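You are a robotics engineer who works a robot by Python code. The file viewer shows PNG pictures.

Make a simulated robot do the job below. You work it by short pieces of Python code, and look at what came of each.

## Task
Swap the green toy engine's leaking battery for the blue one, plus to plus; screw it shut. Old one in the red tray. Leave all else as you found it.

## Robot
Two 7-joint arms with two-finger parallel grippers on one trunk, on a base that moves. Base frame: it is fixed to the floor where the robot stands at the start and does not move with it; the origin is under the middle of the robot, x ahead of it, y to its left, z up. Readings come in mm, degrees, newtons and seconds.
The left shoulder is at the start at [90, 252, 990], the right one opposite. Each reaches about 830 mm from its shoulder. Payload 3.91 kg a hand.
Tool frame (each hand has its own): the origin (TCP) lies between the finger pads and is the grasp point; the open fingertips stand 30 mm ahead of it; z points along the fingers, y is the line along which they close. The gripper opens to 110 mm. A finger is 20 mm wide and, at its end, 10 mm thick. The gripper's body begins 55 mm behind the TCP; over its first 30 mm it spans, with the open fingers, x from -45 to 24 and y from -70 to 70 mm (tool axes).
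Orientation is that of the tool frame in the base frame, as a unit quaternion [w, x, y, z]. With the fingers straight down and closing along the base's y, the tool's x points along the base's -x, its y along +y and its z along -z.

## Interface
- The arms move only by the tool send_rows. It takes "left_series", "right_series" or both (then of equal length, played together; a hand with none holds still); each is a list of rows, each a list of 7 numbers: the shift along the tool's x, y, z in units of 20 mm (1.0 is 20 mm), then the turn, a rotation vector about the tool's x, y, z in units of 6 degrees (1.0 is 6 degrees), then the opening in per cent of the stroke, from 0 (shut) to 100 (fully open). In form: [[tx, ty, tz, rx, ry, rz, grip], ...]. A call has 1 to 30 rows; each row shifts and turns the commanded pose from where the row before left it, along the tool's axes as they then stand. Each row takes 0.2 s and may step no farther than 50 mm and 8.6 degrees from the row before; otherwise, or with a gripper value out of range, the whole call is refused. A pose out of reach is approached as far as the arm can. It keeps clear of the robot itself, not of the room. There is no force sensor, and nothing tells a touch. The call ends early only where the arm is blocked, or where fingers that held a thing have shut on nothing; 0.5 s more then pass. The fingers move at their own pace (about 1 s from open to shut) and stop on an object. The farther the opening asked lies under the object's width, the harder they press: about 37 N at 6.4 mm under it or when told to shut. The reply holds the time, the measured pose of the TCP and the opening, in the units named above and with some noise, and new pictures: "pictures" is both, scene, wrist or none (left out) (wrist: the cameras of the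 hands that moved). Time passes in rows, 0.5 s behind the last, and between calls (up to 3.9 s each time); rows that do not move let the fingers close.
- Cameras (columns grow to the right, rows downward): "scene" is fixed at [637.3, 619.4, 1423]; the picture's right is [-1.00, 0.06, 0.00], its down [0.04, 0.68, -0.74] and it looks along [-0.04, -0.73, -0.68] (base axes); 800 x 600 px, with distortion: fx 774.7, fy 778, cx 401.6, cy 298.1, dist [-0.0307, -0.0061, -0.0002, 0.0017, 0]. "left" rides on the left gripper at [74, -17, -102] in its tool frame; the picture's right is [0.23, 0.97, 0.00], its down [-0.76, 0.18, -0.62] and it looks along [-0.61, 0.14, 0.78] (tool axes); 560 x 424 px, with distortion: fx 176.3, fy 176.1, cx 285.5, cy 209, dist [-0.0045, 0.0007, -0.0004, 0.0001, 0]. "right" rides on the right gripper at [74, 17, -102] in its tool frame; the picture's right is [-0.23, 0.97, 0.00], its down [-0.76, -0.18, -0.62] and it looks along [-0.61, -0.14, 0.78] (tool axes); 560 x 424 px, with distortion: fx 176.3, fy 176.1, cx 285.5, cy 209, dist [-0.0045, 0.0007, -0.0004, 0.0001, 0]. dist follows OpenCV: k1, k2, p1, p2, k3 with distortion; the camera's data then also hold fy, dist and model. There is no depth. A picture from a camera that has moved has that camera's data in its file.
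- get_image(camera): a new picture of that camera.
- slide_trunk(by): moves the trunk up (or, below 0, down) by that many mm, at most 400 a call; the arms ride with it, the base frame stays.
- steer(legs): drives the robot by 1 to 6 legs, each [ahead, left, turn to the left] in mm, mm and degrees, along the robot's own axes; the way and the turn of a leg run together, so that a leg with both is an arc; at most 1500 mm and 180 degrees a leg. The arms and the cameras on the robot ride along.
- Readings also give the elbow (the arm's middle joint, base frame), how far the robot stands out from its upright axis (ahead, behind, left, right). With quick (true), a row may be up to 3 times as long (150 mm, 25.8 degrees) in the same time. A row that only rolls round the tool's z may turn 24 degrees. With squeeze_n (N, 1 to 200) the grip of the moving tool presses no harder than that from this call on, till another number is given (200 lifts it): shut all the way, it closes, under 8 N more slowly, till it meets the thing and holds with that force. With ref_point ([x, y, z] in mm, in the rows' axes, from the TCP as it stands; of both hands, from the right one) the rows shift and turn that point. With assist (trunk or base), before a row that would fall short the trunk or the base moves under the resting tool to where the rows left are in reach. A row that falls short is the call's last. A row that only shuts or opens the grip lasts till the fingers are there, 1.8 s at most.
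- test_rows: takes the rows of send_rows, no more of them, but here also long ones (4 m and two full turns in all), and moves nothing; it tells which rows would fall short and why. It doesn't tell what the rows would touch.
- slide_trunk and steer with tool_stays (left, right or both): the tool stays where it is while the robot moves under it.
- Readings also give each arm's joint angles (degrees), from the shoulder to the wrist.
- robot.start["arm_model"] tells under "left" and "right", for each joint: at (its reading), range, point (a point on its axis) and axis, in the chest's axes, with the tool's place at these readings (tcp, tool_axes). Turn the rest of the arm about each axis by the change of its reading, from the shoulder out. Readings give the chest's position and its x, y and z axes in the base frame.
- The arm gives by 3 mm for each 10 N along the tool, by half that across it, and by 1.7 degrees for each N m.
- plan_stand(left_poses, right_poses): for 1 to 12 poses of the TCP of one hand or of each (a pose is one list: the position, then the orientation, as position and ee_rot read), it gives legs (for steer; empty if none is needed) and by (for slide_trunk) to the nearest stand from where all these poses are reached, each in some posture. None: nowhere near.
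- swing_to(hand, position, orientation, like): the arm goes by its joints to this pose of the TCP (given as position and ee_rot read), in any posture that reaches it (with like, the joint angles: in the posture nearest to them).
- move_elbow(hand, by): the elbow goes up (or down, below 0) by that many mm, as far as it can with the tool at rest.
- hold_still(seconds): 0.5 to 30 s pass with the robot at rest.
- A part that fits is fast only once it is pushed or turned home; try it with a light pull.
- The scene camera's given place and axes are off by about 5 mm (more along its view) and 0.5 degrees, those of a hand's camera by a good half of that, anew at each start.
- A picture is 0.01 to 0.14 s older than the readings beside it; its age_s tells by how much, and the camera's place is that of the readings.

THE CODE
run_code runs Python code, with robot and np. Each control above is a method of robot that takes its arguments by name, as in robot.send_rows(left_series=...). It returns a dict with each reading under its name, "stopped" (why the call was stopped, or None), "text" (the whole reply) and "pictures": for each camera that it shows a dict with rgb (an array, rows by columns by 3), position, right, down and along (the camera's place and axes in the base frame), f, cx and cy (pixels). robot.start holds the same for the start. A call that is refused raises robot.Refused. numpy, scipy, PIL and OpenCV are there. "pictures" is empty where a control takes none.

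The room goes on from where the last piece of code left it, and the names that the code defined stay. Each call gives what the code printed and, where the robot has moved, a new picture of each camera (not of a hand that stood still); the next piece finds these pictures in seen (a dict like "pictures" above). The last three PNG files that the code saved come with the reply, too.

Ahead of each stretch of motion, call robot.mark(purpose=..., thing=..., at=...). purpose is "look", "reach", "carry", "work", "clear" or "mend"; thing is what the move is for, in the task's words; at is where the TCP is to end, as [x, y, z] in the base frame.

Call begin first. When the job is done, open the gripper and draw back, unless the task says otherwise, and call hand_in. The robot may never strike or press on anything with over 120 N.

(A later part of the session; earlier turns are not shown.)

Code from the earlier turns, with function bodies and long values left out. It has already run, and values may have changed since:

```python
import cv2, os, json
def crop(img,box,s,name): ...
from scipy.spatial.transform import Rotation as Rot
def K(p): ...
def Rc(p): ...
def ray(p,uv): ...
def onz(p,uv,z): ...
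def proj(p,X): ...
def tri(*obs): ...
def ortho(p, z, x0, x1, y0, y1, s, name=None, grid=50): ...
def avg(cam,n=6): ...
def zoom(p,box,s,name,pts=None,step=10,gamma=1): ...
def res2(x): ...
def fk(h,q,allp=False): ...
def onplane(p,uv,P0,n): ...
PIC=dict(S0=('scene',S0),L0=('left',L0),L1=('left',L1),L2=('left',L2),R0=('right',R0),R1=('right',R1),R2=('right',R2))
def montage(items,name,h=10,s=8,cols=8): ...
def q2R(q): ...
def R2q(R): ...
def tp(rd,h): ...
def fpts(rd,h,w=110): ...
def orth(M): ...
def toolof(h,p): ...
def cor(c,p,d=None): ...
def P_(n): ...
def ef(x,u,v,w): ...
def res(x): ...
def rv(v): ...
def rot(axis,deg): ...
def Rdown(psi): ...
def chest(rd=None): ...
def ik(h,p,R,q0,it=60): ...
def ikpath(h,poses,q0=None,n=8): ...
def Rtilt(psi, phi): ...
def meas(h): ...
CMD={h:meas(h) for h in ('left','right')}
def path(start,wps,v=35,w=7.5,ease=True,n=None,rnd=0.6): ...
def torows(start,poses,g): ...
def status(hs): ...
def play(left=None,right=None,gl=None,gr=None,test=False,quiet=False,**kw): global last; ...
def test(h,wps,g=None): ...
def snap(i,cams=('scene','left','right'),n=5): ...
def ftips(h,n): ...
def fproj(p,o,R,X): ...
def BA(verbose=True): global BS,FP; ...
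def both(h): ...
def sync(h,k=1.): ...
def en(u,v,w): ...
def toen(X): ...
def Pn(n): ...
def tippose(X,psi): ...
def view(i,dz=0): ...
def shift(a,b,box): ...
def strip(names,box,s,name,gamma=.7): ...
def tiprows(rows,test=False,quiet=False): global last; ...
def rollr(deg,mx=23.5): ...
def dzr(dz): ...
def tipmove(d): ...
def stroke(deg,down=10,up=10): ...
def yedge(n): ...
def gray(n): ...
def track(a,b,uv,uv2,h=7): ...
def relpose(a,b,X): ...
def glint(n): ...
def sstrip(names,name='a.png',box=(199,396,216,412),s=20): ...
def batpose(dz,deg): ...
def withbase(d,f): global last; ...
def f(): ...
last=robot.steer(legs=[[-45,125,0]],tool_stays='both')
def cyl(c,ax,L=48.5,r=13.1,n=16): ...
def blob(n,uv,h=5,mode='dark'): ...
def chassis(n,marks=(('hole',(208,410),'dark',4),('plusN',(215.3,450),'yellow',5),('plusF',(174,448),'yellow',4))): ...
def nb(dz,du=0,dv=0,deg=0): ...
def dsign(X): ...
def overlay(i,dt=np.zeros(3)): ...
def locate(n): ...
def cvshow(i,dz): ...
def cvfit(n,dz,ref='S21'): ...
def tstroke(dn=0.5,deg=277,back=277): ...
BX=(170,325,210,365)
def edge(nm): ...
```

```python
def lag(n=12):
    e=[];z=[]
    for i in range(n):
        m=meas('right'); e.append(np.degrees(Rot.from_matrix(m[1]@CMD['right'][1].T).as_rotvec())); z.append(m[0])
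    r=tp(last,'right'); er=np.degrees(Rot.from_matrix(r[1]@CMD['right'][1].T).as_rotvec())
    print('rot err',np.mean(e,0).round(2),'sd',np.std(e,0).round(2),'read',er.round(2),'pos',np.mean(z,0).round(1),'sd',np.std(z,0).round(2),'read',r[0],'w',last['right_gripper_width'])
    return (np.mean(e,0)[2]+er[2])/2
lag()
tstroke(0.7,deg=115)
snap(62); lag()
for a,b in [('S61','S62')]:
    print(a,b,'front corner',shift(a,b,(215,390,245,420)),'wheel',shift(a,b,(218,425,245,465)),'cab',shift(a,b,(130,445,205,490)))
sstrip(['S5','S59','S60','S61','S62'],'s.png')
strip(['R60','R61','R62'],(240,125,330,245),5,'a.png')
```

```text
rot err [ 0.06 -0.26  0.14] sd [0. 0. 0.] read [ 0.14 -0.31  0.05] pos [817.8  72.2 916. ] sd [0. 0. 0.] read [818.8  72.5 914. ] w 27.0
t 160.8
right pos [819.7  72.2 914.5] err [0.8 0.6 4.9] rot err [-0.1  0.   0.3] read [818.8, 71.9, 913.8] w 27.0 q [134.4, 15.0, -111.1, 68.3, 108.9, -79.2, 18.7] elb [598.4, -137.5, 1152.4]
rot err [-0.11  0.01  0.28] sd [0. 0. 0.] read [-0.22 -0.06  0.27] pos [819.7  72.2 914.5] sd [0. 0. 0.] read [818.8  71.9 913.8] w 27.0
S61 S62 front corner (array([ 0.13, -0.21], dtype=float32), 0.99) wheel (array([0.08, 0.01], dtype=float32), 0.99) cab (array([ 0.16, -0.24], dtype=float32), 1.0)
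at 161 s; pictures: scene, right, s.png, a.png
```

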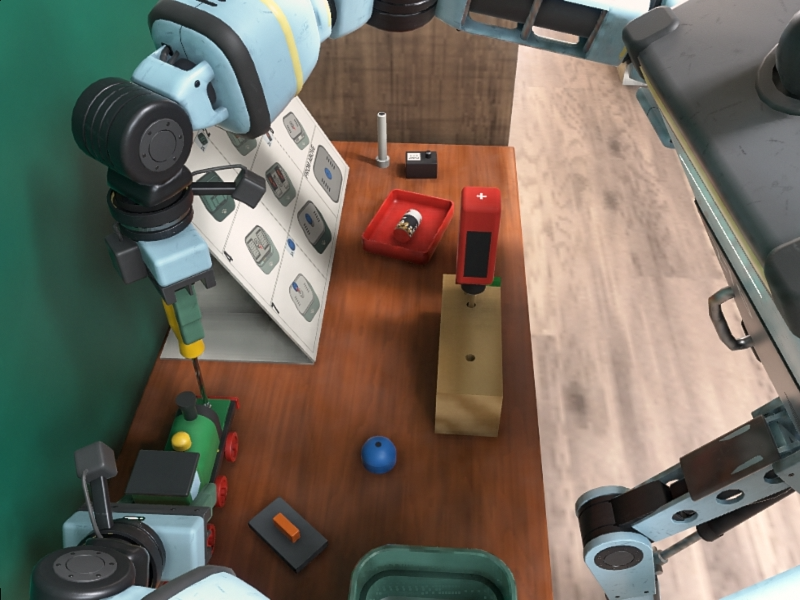

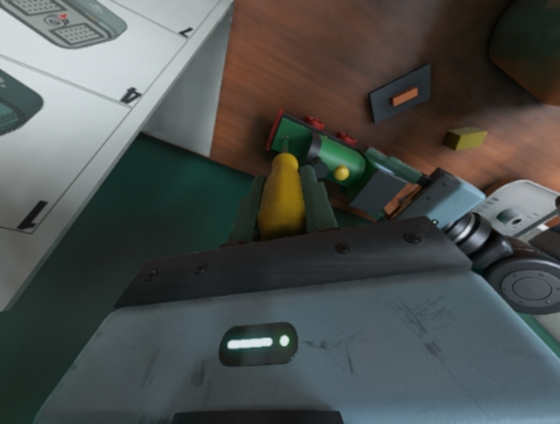

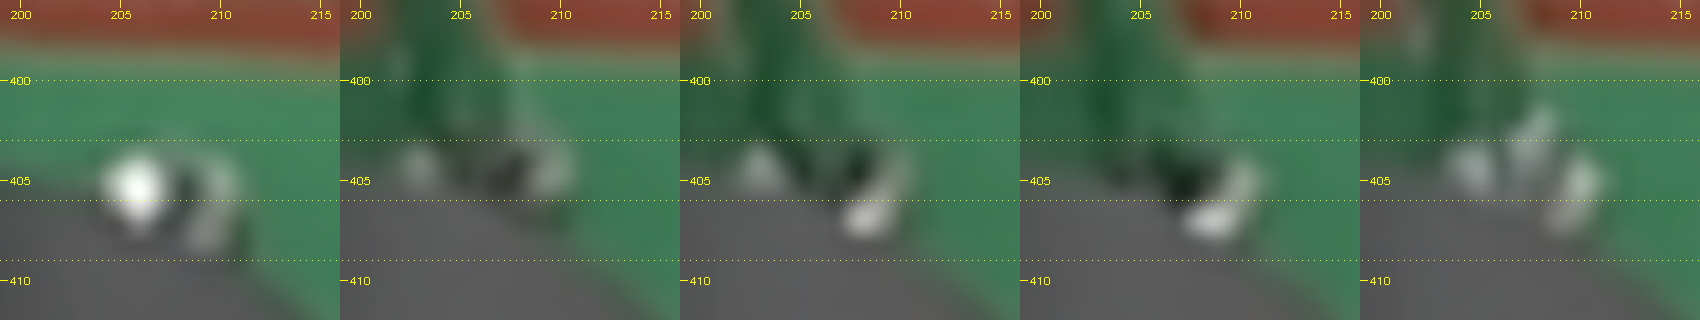

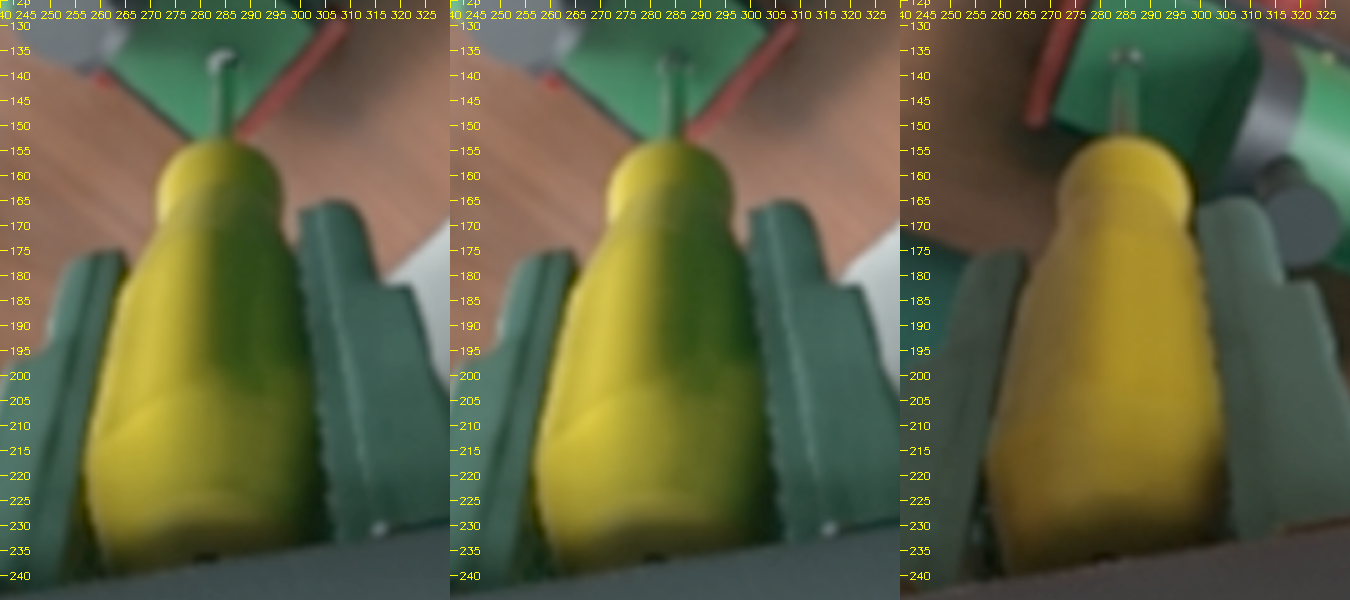

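```python
def chk(i):
    snap(i); lag(1)
    a,b='S%d'%(i-1),'S%d'%i
    print(a,b,'front corner',shift(a,b,(215,390,245,420)),'wheel',shift(a,b,(218,425,245,465)),'cab',shift(a,b,(130,445,205,490)),'collar',shift(a,b,(172,346,208,366)))
    sstrip(['S5']+['S%d'%k for k in range(i-3,i+1)],'s.png')
    strip(['R%d'%k for k in range(i-2,i+1)],(240,125,330,245),5,'a.png')
tiprows(rollr(-70)); chk(63)
```

```text
t 161.9
right pos [819.4  72.1 914.9] err [0.8 0.1 5.3] rot err [0.1 0.  0.2] read [818.5, 72.3, 913.6] w 27.0 q [136.8, 13.9, -116.4, 68.4, 113.6, -75.9, 87.5] elb [597.9, -133.3, 1166.3]
rot err [0.08 0.01 0.21] sd [0. 0. 0.] read [0.04 0.11 0.23] pos [819.4  72.1 914.9] sd [0. 0. 0.] read [818.5  72.3 913.6] w 27.0
S62 S63 front corner (array([0.08, 0.11], dtype=float32), 0.99) wheel (array([ 0.  , -0.05], dtype=float32), 0.99) cab (array([ 0.07, -0.03], dtype=float32), 1.0) collar (array([0.42, 0.45], dtype=float32), 0.98)
at 162 s; pictures: scene, right, s.png, a.png
```

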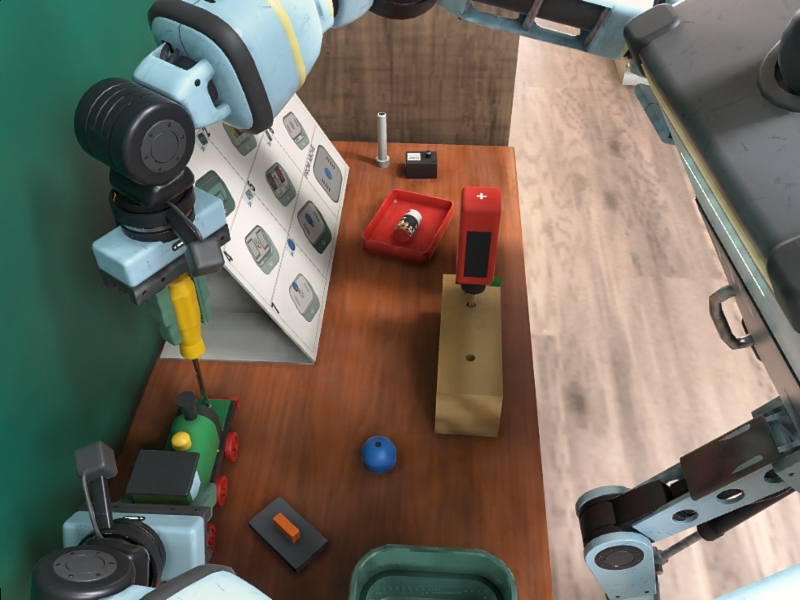

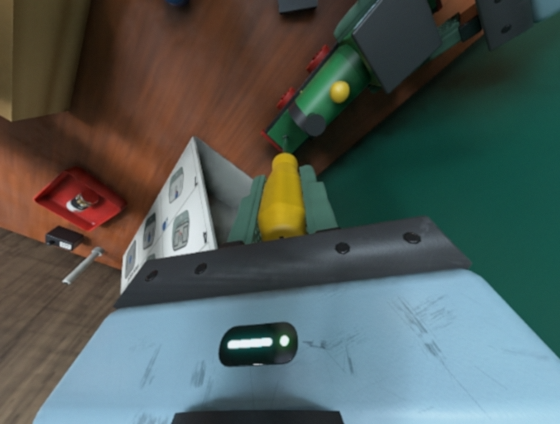

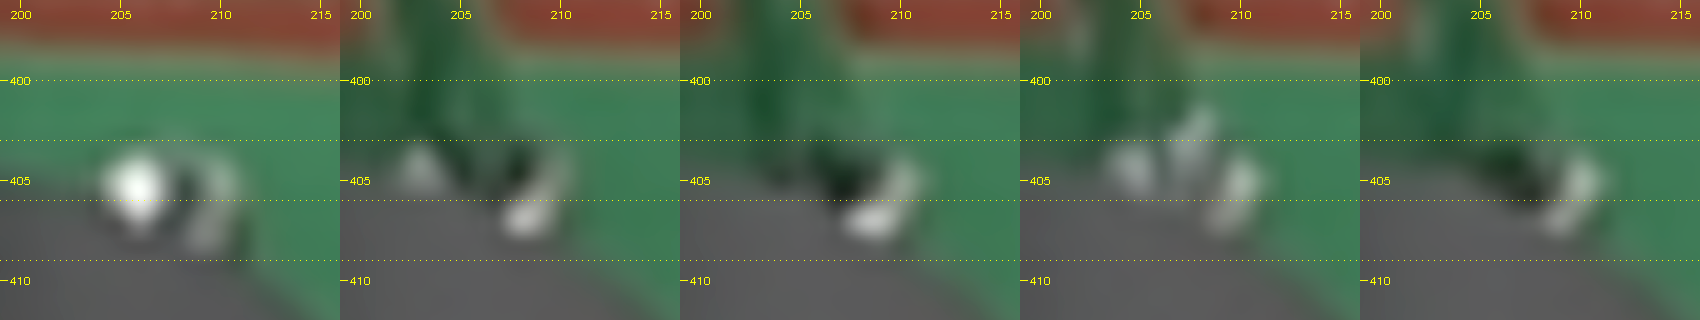

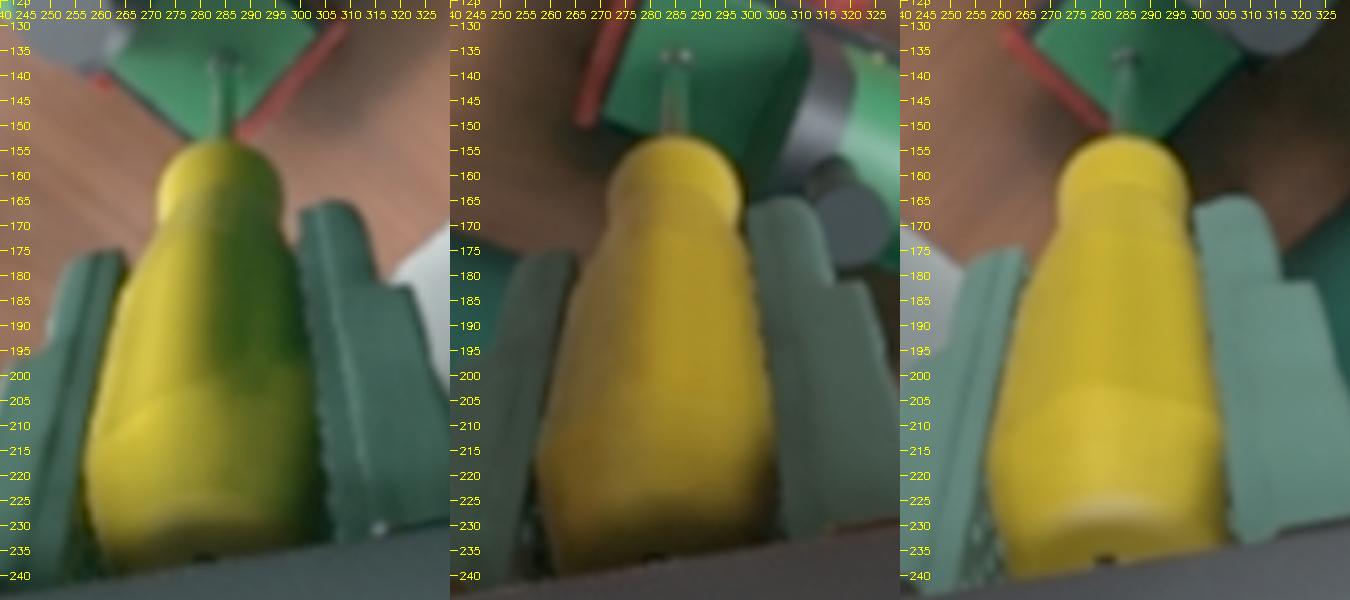

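```python
tiprows(rollr(-46)); chk(64)
l=lag(1)
if l<0.5:
    tiprows(rollr(-46)); chk(65)
    print('61->65',shift('S61','S65',BX)); print(edge('R65')[0])
    strip(['S60','S61','S65'],(150,275,230,415),6,'b.png')
```

```text
t 162.9
right pos [818.2  70.9 915. ] err [-0.5 -1.4  5.4] rot err [ 0.2 -0.6  0.1] read [818.1, 73.1, 915.2] w 27.0 q [140.5, 12.5, -122.8, 69.4, 119.1, -71.9, 132.5] elb [592.8, -123.4, 1181.9]
rot err [ 0.19 -0.57  0.08] sd [0. 0. 0.] read [ 0.26 -0.4   0.13] pos [818.2  70.9 915. ] sd [0. 0. 0.] read [818.1  73.1 915.2] w 27.0
S63 S64 front corner (array([-0.31,  0.15], dtype=float32), 0.98) wheel (array([-0.13,  0.09], dtype=float32), 0.99) cab (array([-0.32,  0.3 ], dtype=float32), 1.0) collar (array([-0.58,  0.04], dtype=float32), 0.99)
rot err [ 0.19 -0.57  0.08] sd [0. 0. 0.] read [ 0.26 -0.4   0.13] pos [818.2  70.9 915. ] sd [0. 0. 0.] read [818.1  73.1 915.2] w 27.0
t 164.2
right pos [819.1  72.7 914.1] err [0.  0.3 4.5] rot err [-0.2 -0.4  0.3] read [818.9, 74.6, 914.6] w 27.0 q [146.9, 6.6, -136.9, 68.7, 133.9, -65.0, 172.4] elb [585.4, -94.3, 1212.3]
rot err [-0.24 -0.42  0.26] sd [0. 0. 0.] read [-0.17 -0.45  0.31] pos [819.1  72.7 914.1] sd [0. 0. 0.] read [818.9  74.6 914.6] w 27.0
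S64 S65 front corner (array([0.18, 0.01], dtype=float32), 0.98) wheel (array([ 0.13, -0.01], dtype=float32), 0.99) cab (array([0.18, 0.18], dtype=float32), 1.0) collar (array([-0.81,  0.21], dtype=float32), 0.99)
61->65 (array([-0.64,  0.62], dtype=float32), 0.97)
278.52
at 164 s; pictures: scene, right, s.png, a.png, b.png
```

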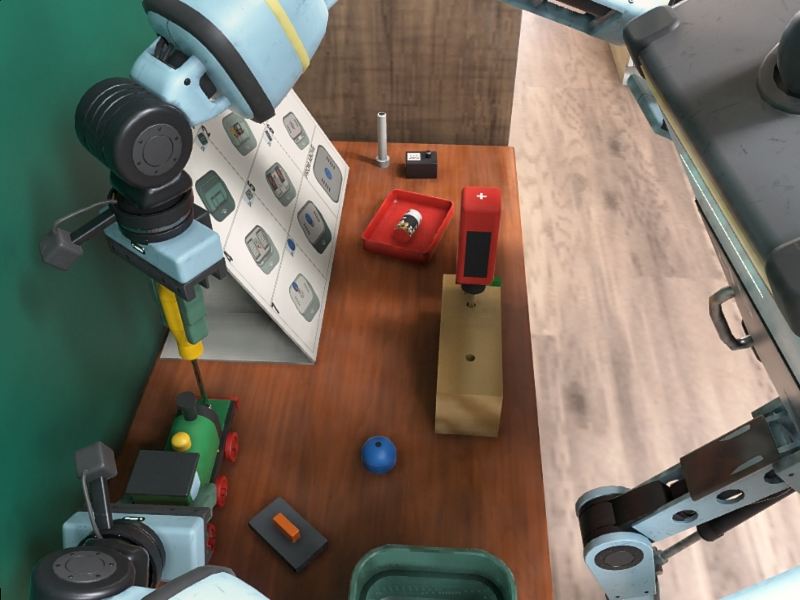

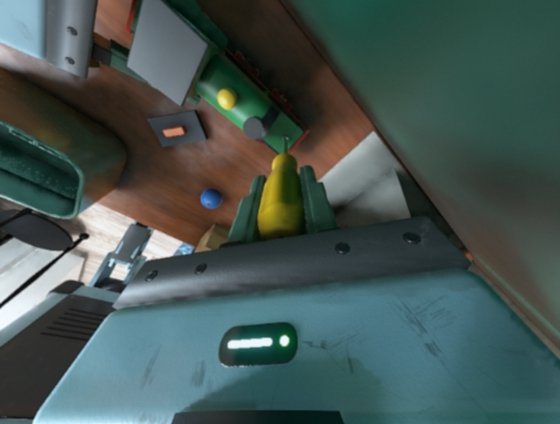

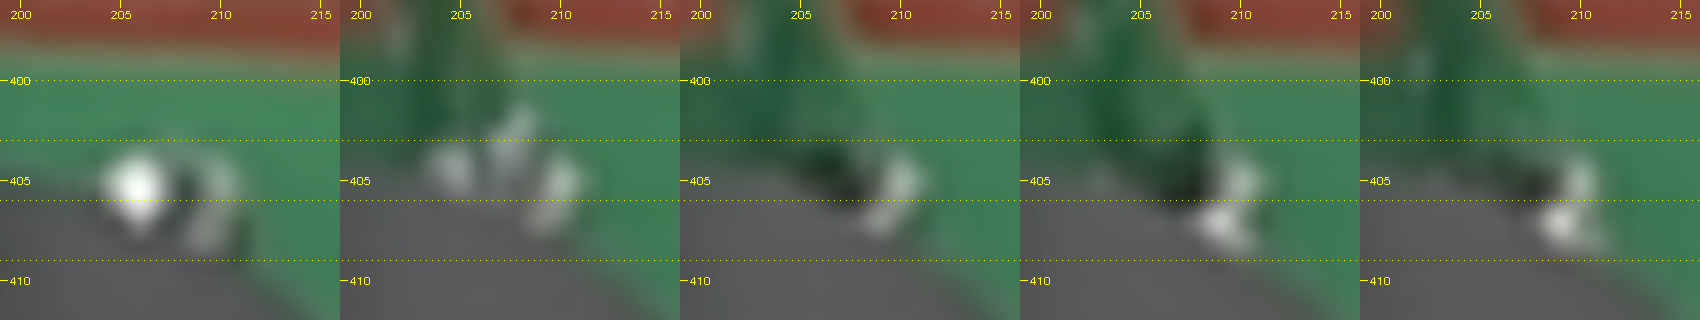

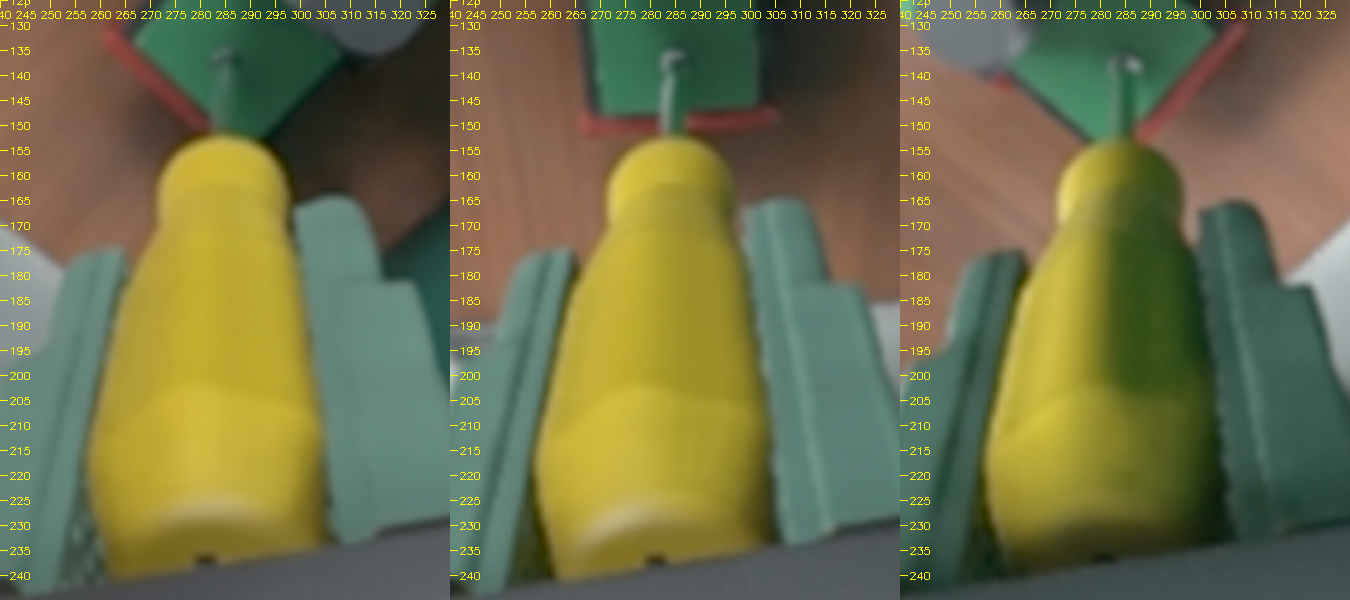

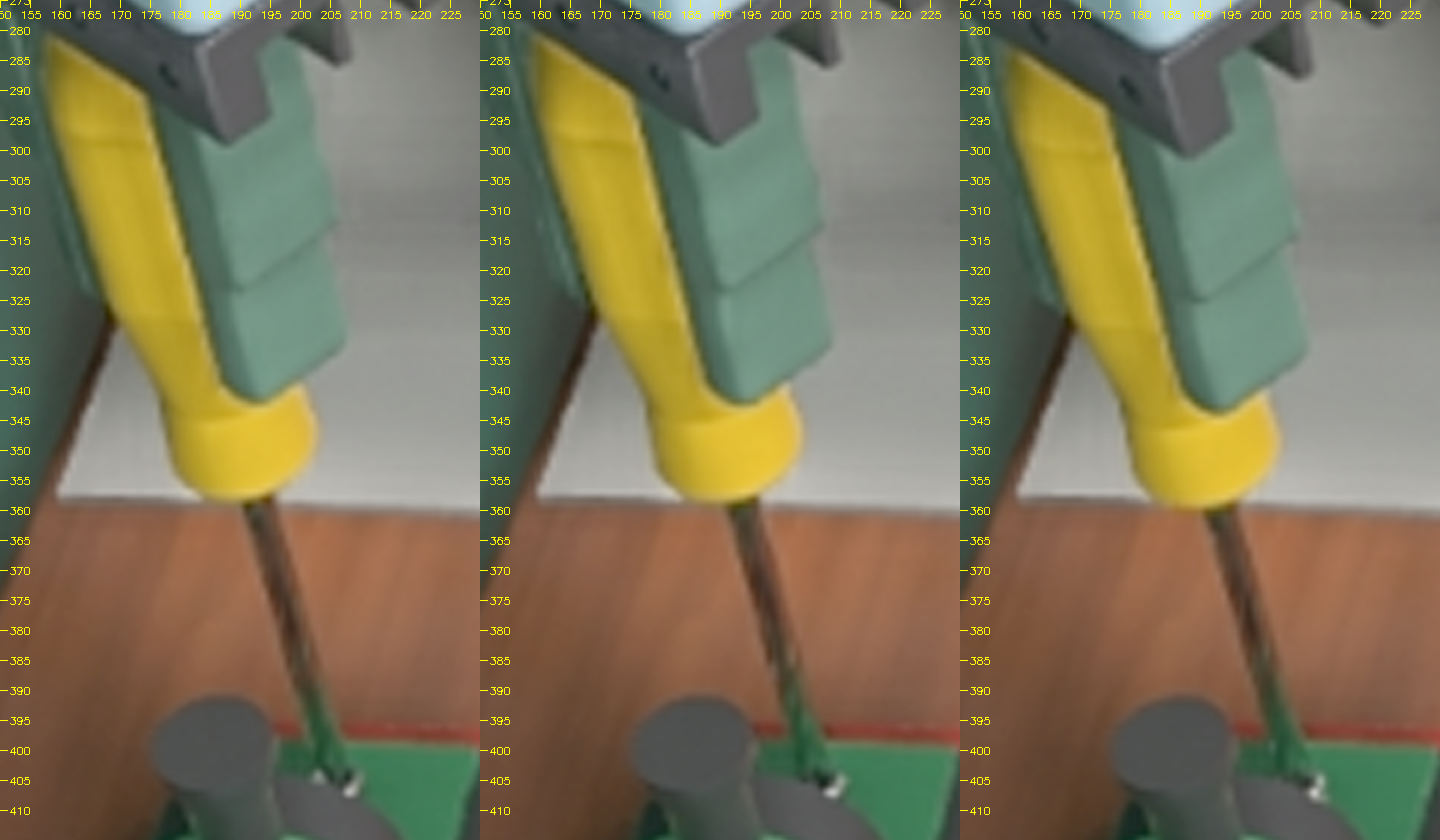

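```python
from scipy.optimize import least_squares
p=P_('R61')
im=PIC['R61'][1]['rgb']; g=cv2.cvtColor(im,cv2.COLOR_RGB2GRAY)
zoom(p,(60,0,460,260),4,'a.png',gamma=.8)
```

```text
at 164 s; pictures: a.png
```

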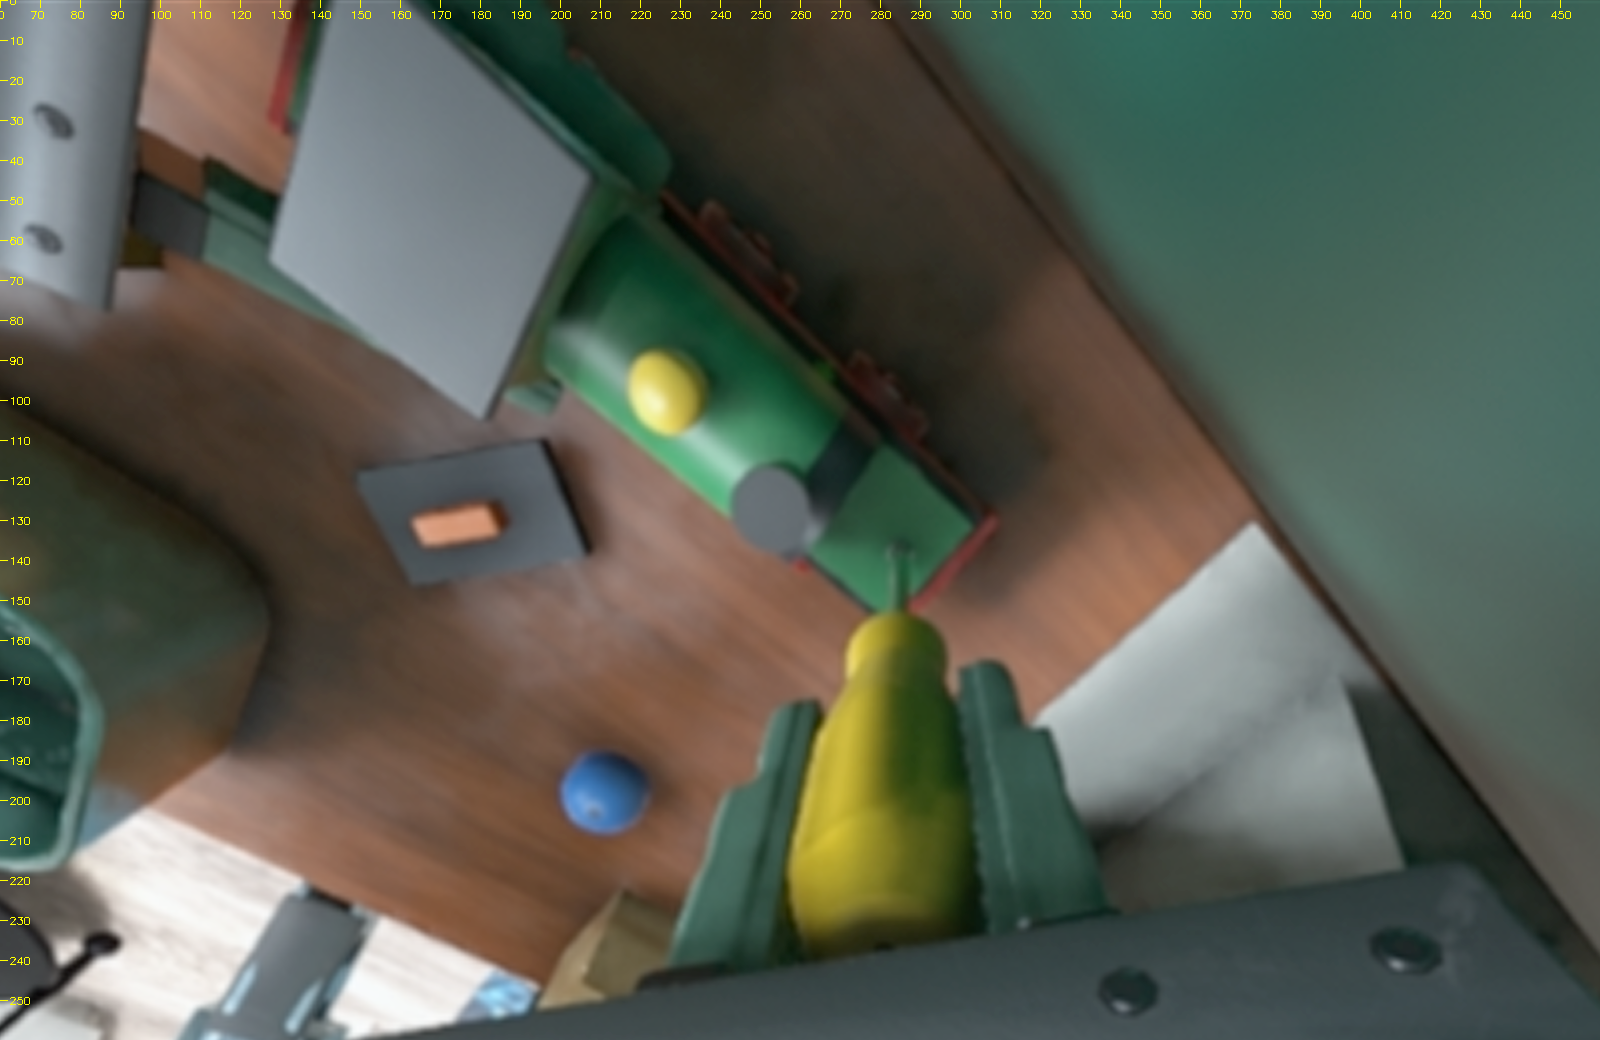

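```python
def g_(n): return cv2.cvtColor(PIC[n][1]['rgb'],cv2.COLOR_RGB2GRAY).astype('f4')
FT=[((226,98),815,13),((252,127),830,14),((207,44),830,10),((181,104),830,9),((128,65),830,10),((305,130),760,9),((174,131),740,14),((211,198),740,14),((373,131),723,12),((73,30),860,10),((70,60),860,10),((75,213),850,12),((195,111),728,8),((163,145),728,8),((215,228),760,10),((396,171),723,9),((226,45),765,9)]
def relpose(a,b):
    pa=P_(a); X=[];UV=[]
    for (u,v),z,r in FT:
        X3=onz(P_('R61'),(u,v),z); ua,va=proj(pa,X3)[0]; ui,vi=int(round(ua)),int(round(va))
        s,c=shift(a,b,(ui-r,vi-r,ui+r,vi+r))
        if c>0.95: X.append(X3); UV.append(np.array([ua,va])+s)
    X=np.array(X);UV=np.array(UV); T0=np.array([819,72,762.])
    def f(x):
        R=Rot.from_rotvec(x[3:]/100).as_matrix()
        return (proj(pa,(X-T0-x[:3])@R+T0)-UV).ravel()
    s=least_squares(f,np.zeros(6),loss='soft_l1',f_scale=.05)
    J=s.jac; rms=np.sqrt(np.mean(f(s.x)**2))
    return s.x[:3].round(2),np.degrees(s.x[3:]/100).round(2),len(X),rms.round(3)
for a,b in [('R58','R59'),('R59','R60'),('R60','R61'),('R61','R65'),('R58','R65'),('R60','R65')]:
    print(a,b,relpose(a,b),'collar in hand',shift(a,b,(268,158,300,176)),'end',shift(a,b,(262,218,300,240)),'bolts',shift(a,b,(330,238,355,260)),shift(a,b,(140,263,165,287)))
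```

```text
R58 R59 (array([ 0.24,  0.16, -0.61]), array([ 0.08, -0.32, -0.3 ]), 16, np.float64(0.118)) collar in hand (array([-0.  ,  0.06], dtype=float32), 1.0) end (array([-0.05,  0.02], dtype=float32), 1.0) bolts (array([0.01, 0.03], dtype=float32), 1.0) (array([ 0.05, -0.02], dtype=float32), 1.0)
R59 R60 (array([ 0.26,  0.09, -0.38]), array([0.28, 0.03, 0.1 ]), 17, np.float64(0.139)) collar in hand (array([-0.03,  0.19], dtype=float32), 1.0) end (array([-0.15,  0.06], dtype=float32), 1.0) bolts (array([ 0.01, -0.06], dtype=float32), 1.0) (array([-0.03, -0.02], dtype=float32), 1.0)
R60 R61 (array([ 0.03,  0.38, -0.78]), array([-0.09, -0.23,  0.15]), 16, np.float64(0.102)) collar in hand (array([0.1 , 0.11], dtype=float32), 1.0) end (array([ 0.26, -0.13], dtype=float32), 1.0) bolts (array([-0.01,  0.  ], dtype=float32), 1.0) (array([0., 0.], dtype=float32), 1.0)
R61 R65 (array([ 0.12, -0.09, -0.63]), array([-0.39,  0.09,  0.09]), 17, np.float64(0.11)) collar in hand (array([-0.07,  0.1 ], dtype=float32), 1.0) end (array([-0.18,  0.01], dtype=float32), 1.0) bolts (array([0.02, 0.04], dtype=float32), 1.0) (array([-0.03,  0.07], dtype=float32), 1.0)
R58 R65 (array([ 0.59,  0.58, -2.46]), array([-0.11, -0.4 ,  0.03]), 16, np.float64(0.126)) collar in hand (array([0.02, 0.48], dtype=float32), 1.0) end (array([-0.13, -0.04], dtype=float32), 1.0) bolts (array([0.01, 0.01], dtype=float32), 1.0) (array([0.  , 0.03], dtype=float32), 1.0)
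R60 R65 (array([ 0.17,  0.33, -1.39]), array([-0.45, -0.15,  0.25]), 17, np.float64(0.128)) collar in hand (array([0.02, 0.22], dtype=float32), 1.0) end (array([ 0.06, -0.1 ], dtype=float32), 1.0) bolts (array([0.01, 0.05], dtype=float32), 1.0) (array([-0.01,  0.07], dtype=float32), 1.0)
at 164 s; pictures: none, as the robot has not moved
```

```python
tiprows(dzr(8)+dzr(4.5)+rollr(277))
view(66)
sstrip(['S5','S56','S66'],'s.png',box=(195,392,236,416),s=14)
print('front corner vs start',shift('S5','S66',(215,390,245,420)),'chimney',shift('S5','S66',(170,385,197,425)))
```

```text
t 167.5
right pos [819.3  72.4 921.7] err [-0.2  0.3 -0.4] rot err [-0.1  0.2 -0.2] read [819.3, 71.9, 921.2] w 27.0 q [130.1, 16.2, -102.2, 68.1, 102.0, -84.7, -94.6] elb [600.0, -144.4, 1131.8]
tip by camera pose [818.3  72.2 768.9] by reading [818.9  71.8 768.4] cmd [819.1  72.  769.3]
front corner vs start (array([-1.2 , -0.68], dtype=float32), 0.9) chimney (array([-0.98, -0.46], dtype=float32), 0.98)
at 168 s; pictures: scene, right, v.png, s.png
```

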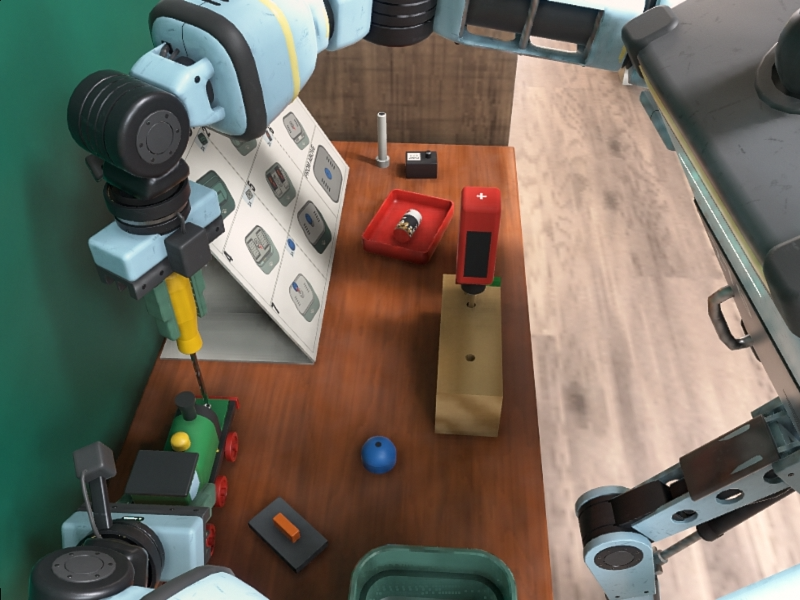

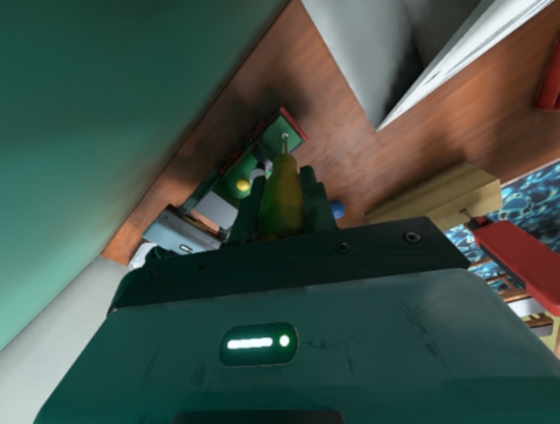

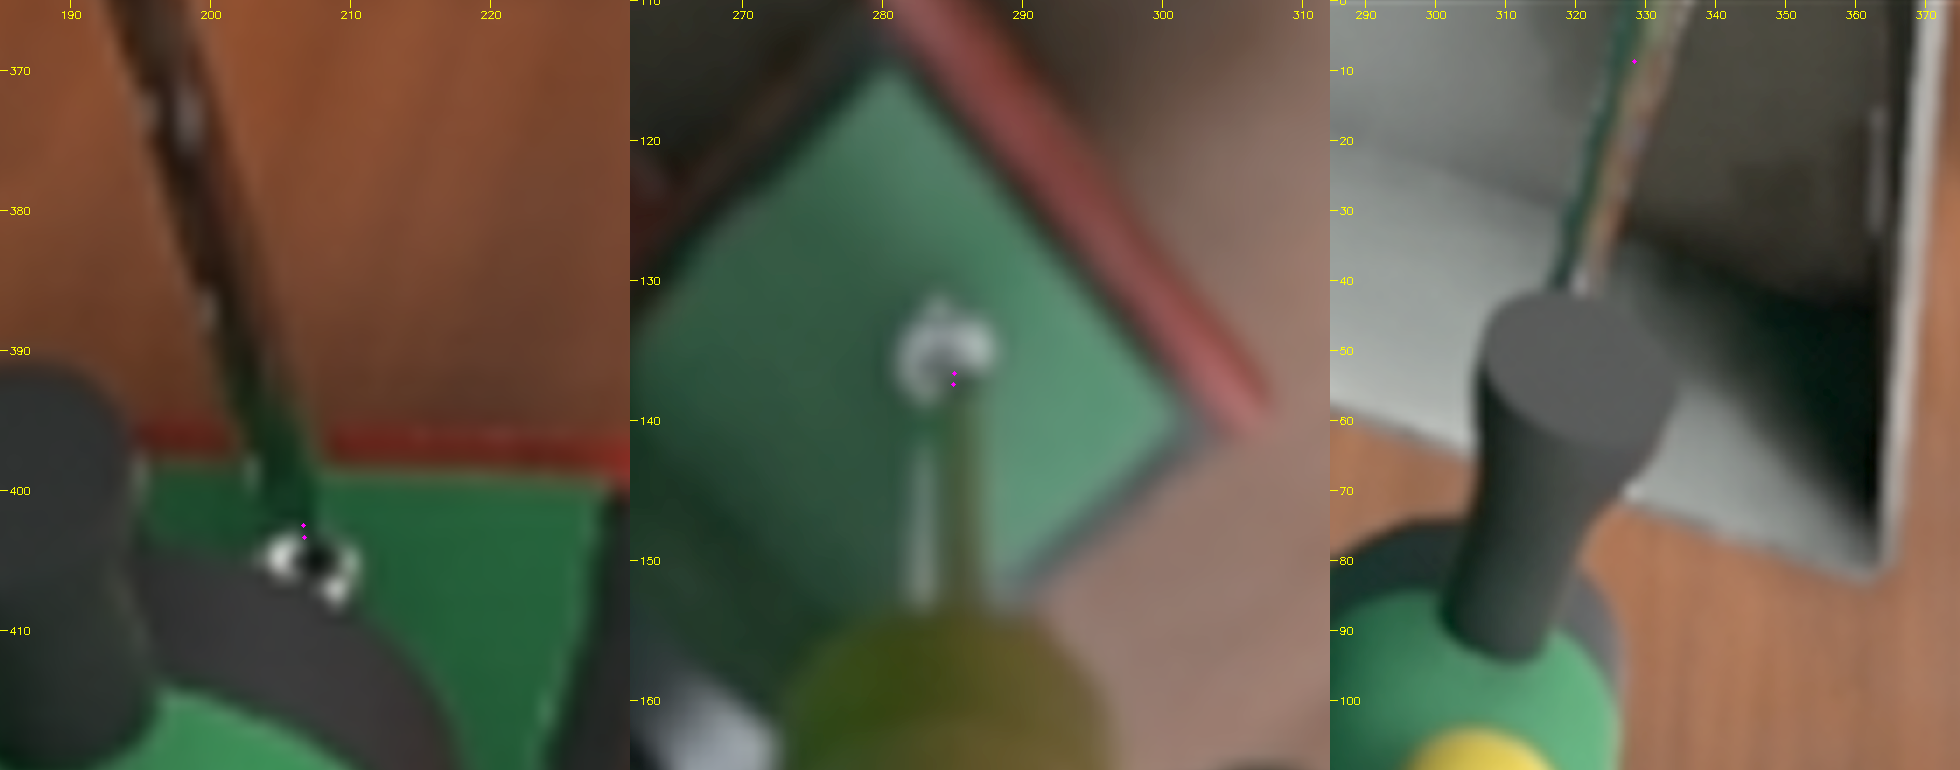

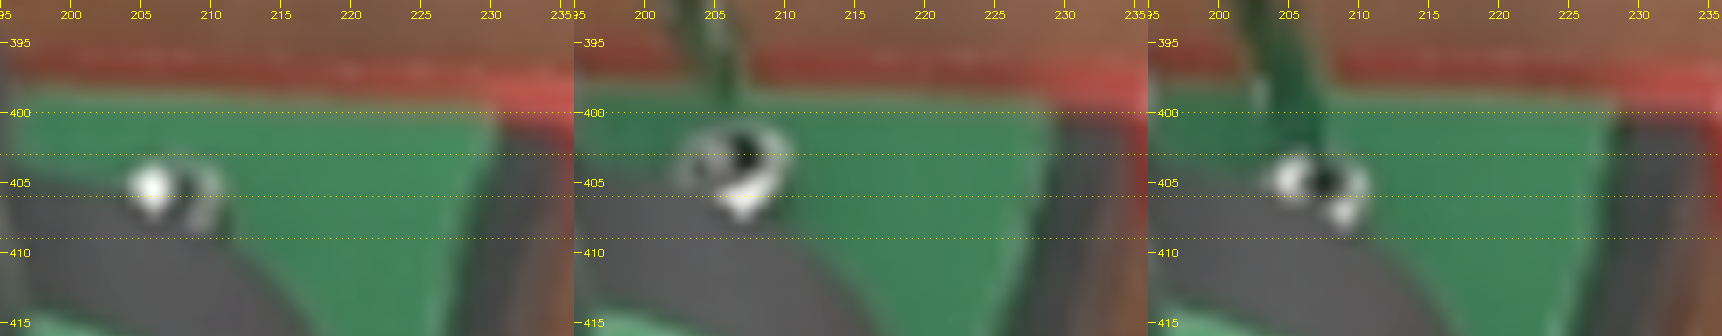

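```python
strip(['S5','S56','S61','S65','S66'],(214,388,246,440),12,'a.png')
for a,b in [('S5','S56'),('S56','S61'),('S61','S65'),('S65','S66'),('S5','S66')]:
    print(a,b,'cover edge',shift(a,b,(219,394,232,420)),'beam end',shift(a,b,(232,391,244,412)),'wheel',shift(a,b,(222,428,245,465)),'cab',shift(a,b,(130,445,205,490)),'rear wheel',shift(a,b,(212,474,235,512)),'chimney',shift(a,b,(170,385,197,425)),'ball',shift(a,b,(358,432,400,478)),'orange',shift(a,b,(265,505,305,545)))
for a,b in [('L56','L61'),('L61','L65'),('L65','L66')]:
    print(a,b,'chimney',shift(a,b,(300,45,340,100)),'sign',shift(a,b,(350,40,380,95)))
```

```text
S5 S56 cover edge (array([-0.97, -0.07], dtype=float32), 0.92) beam end (array([-0.38, -0.97], dtype=float32), 0.89) wheel (array([-0.28, -1.17], dtype=float32), 0.95) cab (array([-0.25, -0.2 ], dtype=float32), 0.99) rear wheel (array([-0.04,  0.24], dtype=float32), 0.92) chimney (array([-0.75, -0.44], dtype=float32), 0.98) ball (array([-0.36, -0.15], dtype=float32), 0.95) orange (array([-0.16,  0.02], dtype=float32), 0.93)
S56 S61 cover edge (array([0.39, 0.28], dtype=float32), 0.98) beam end (array([-0.22, -0.04], dtype=float32), 0.97) wheel (array([0.06, 0.19], dtype=float32), 0.98) cab (array([0.56, 0.1 ], dtype=float32), 1.0) rear wheel (array([0.33, 0.26], dtype=float32), 0.98) chimney (array([0.45, 0.14], dtype=float32), 0.99) ball (array([0.02, 0.02], dtype=float32), 1.0) orange (array([0.01, 0.01], dtype=float32), 1.0)
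S61 S65 cover edge (array([0.07, 0.05], dtype=float32), 0.99) beam end (array([ 0.26, -0.07], dtype=float32), 0.98) wheel (array([-0.05,  0.07], dtype=float32), 0.99) cab (array([0.08, 0.15], dtype=float32), 1.0) rear wheel (array([0.09, 0.04], dtype=float32), 0.99) chimney (array([0.07, 0.09], dtype=float32), 1.0) ball (array([ 0.01, -0.02], dtype=float32), 1.0) orange (array([0.  , 0.01], dtype=float32), 1.0)
S65 S66 cover edge (array([-1.04, -0.37], dtype=float32), 0.94) beam end (array([-0.18,  0.14], dtype=float32), 0.99) wheel (array([-0.02, -0.07], dtype=float32), 0.99) cab (array([-0.75, -0.28], dtype=float32), 1.0) rear wheel (array([-0.42, -0.28], dtype=float32), 0.98) chimney (array([-0.76, -0.26], dtype=float32), 0.99) ball (array([ 0.01, -0.  ], dtype=float32), 1.0) orange (array([-0.02, -0.  ], dtype=float32), 1.0)
S5 S66 cover edge (array([-1.5 , -0.33], dtype=float32), 0.93) beam end (array([-0.5 , -0.87], dtype=float32), 0.9) wheel (array([-0.27, -1.07], dtype=float32), 0.95) cab (array([-0.38, -0.29], dtype=float32), 0.99) rear wheel (array([-0.16,  0.23], dtype=float32), 0.92) chimney (array([-0.98, -0.46], dtype=float32), 0.98) ball (array([-0.29, -0.14], dtype=float32), 0.95) orange (array([-0.18,  0.05], dtype=float32), 0.93)
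L56 L61 chimney (array([-0.09, -0.05], dtype=float32), 1.0) sign (array([-0.48, -0.65], dtype=float32), 0.98)
L61 L65 chimney (array([-0.01, -0.02], dtype=float32), 1.0) sign (array([-0.11, -0.06], dtype=float32), 1.0)
L65 L66 chimney (array([-0.04,  0.07], dtype=float32), 1.0) sign (array([0.6 , 0.57], dtype=float32), 0.98)
at 168 s; pictures: a.png
```

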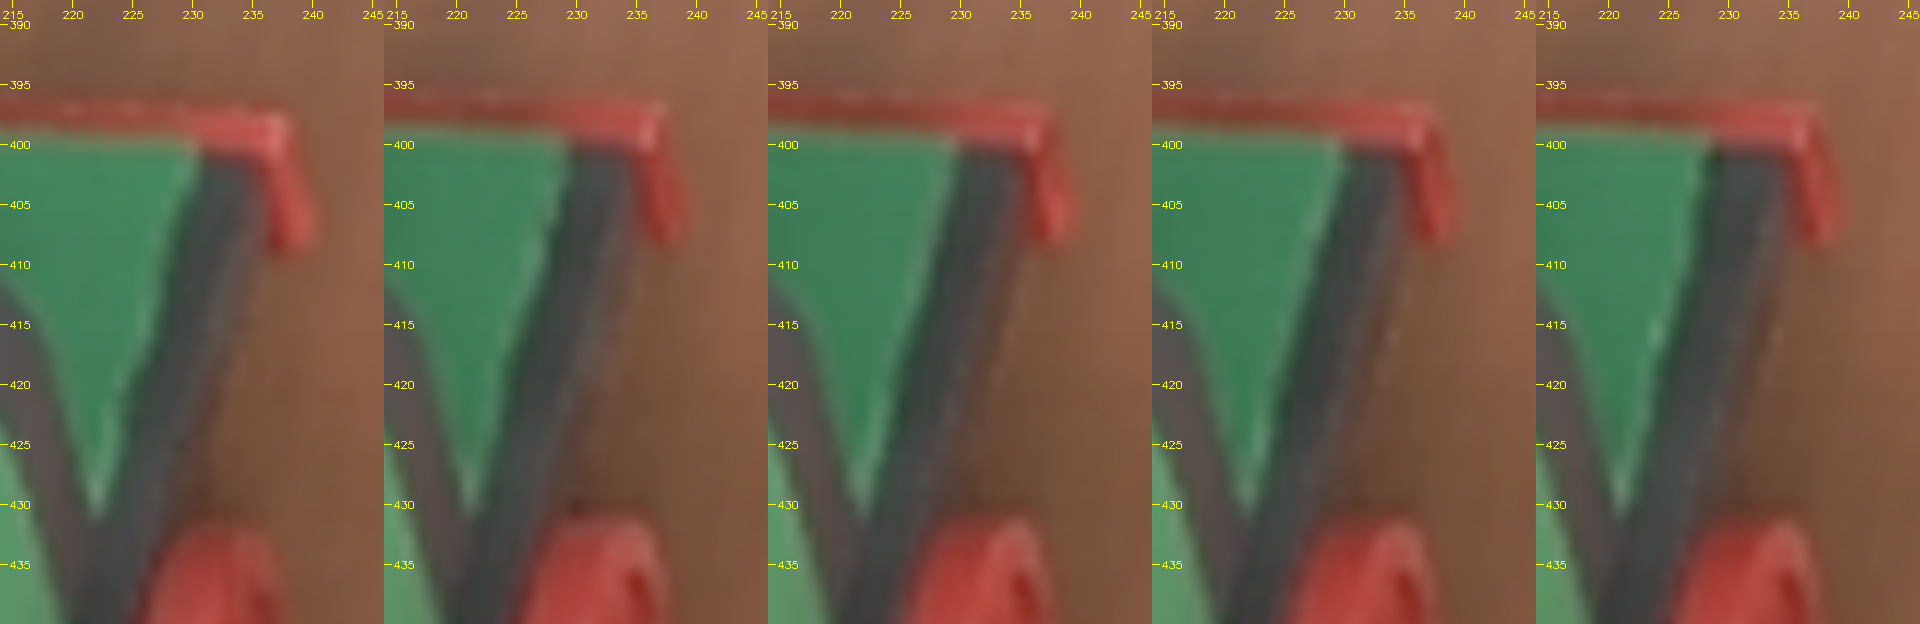

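```python
tiprows(dzr(-7.5)+dzr(-6.3)+rollr(-70)); chk(67)
def cov(a,b): print(a,b,'cover edge',shift(a,b,(219,394,232,420)),'beam end',shift(a,b,(232,391,244,412)),'wheel',shift(a,b,(222,428,245,465)),'cab',shift(a,b,(130,445,205,490)),'chimney',shift(a,b,(170,385,197,425)))
cov('S65','S67')
```

```text
t 168.9
right pos [819.   73.  913.5] err [-0.3  1.4  5.2] rot err [-0.3 -0.1  0.4] read [820.1, 72.2, 912.9] w 27.0 q [131.9, 15.6, -107.4, 68.2, 105.3, -81.3, -25.5] elb [600.8, -141.8, 1146.5]
rot err [-0.25 -0.12  0.36] sd [0. 0. 0.] read [-0.34 -0.12  0.21] pos [819.   73.  913.5] sd [0. 0. 0.] read [820.1  72.2 912.9] w 27.0
S66 S67 front corner (array([0.99, 0.12], dtype=float32), 0.95) wheel (array([ 0.27, -0.03], dtype=float32), 0.96) cab (array([ 0.87, -0.15], dtype=float32), 1.0) collar (array([0.67, 0.79], dtype=float32), 0.83)
S65 S67 cover edge (array([ 0.18, -0.26], dtype=float32), 0.99) beam end (array([-0.18,  0.07], dtype=float32), 0.99) wheel (array([0., 0.], dtype=float32), 0.99) cab (array([ 0.12, -0.39], dtype=float32), 1.0) chimney (array([ 0.09, -0.25], dtype=float32), 1.0)
at 169 s; pictures: scene, right, s.png, a.png
```

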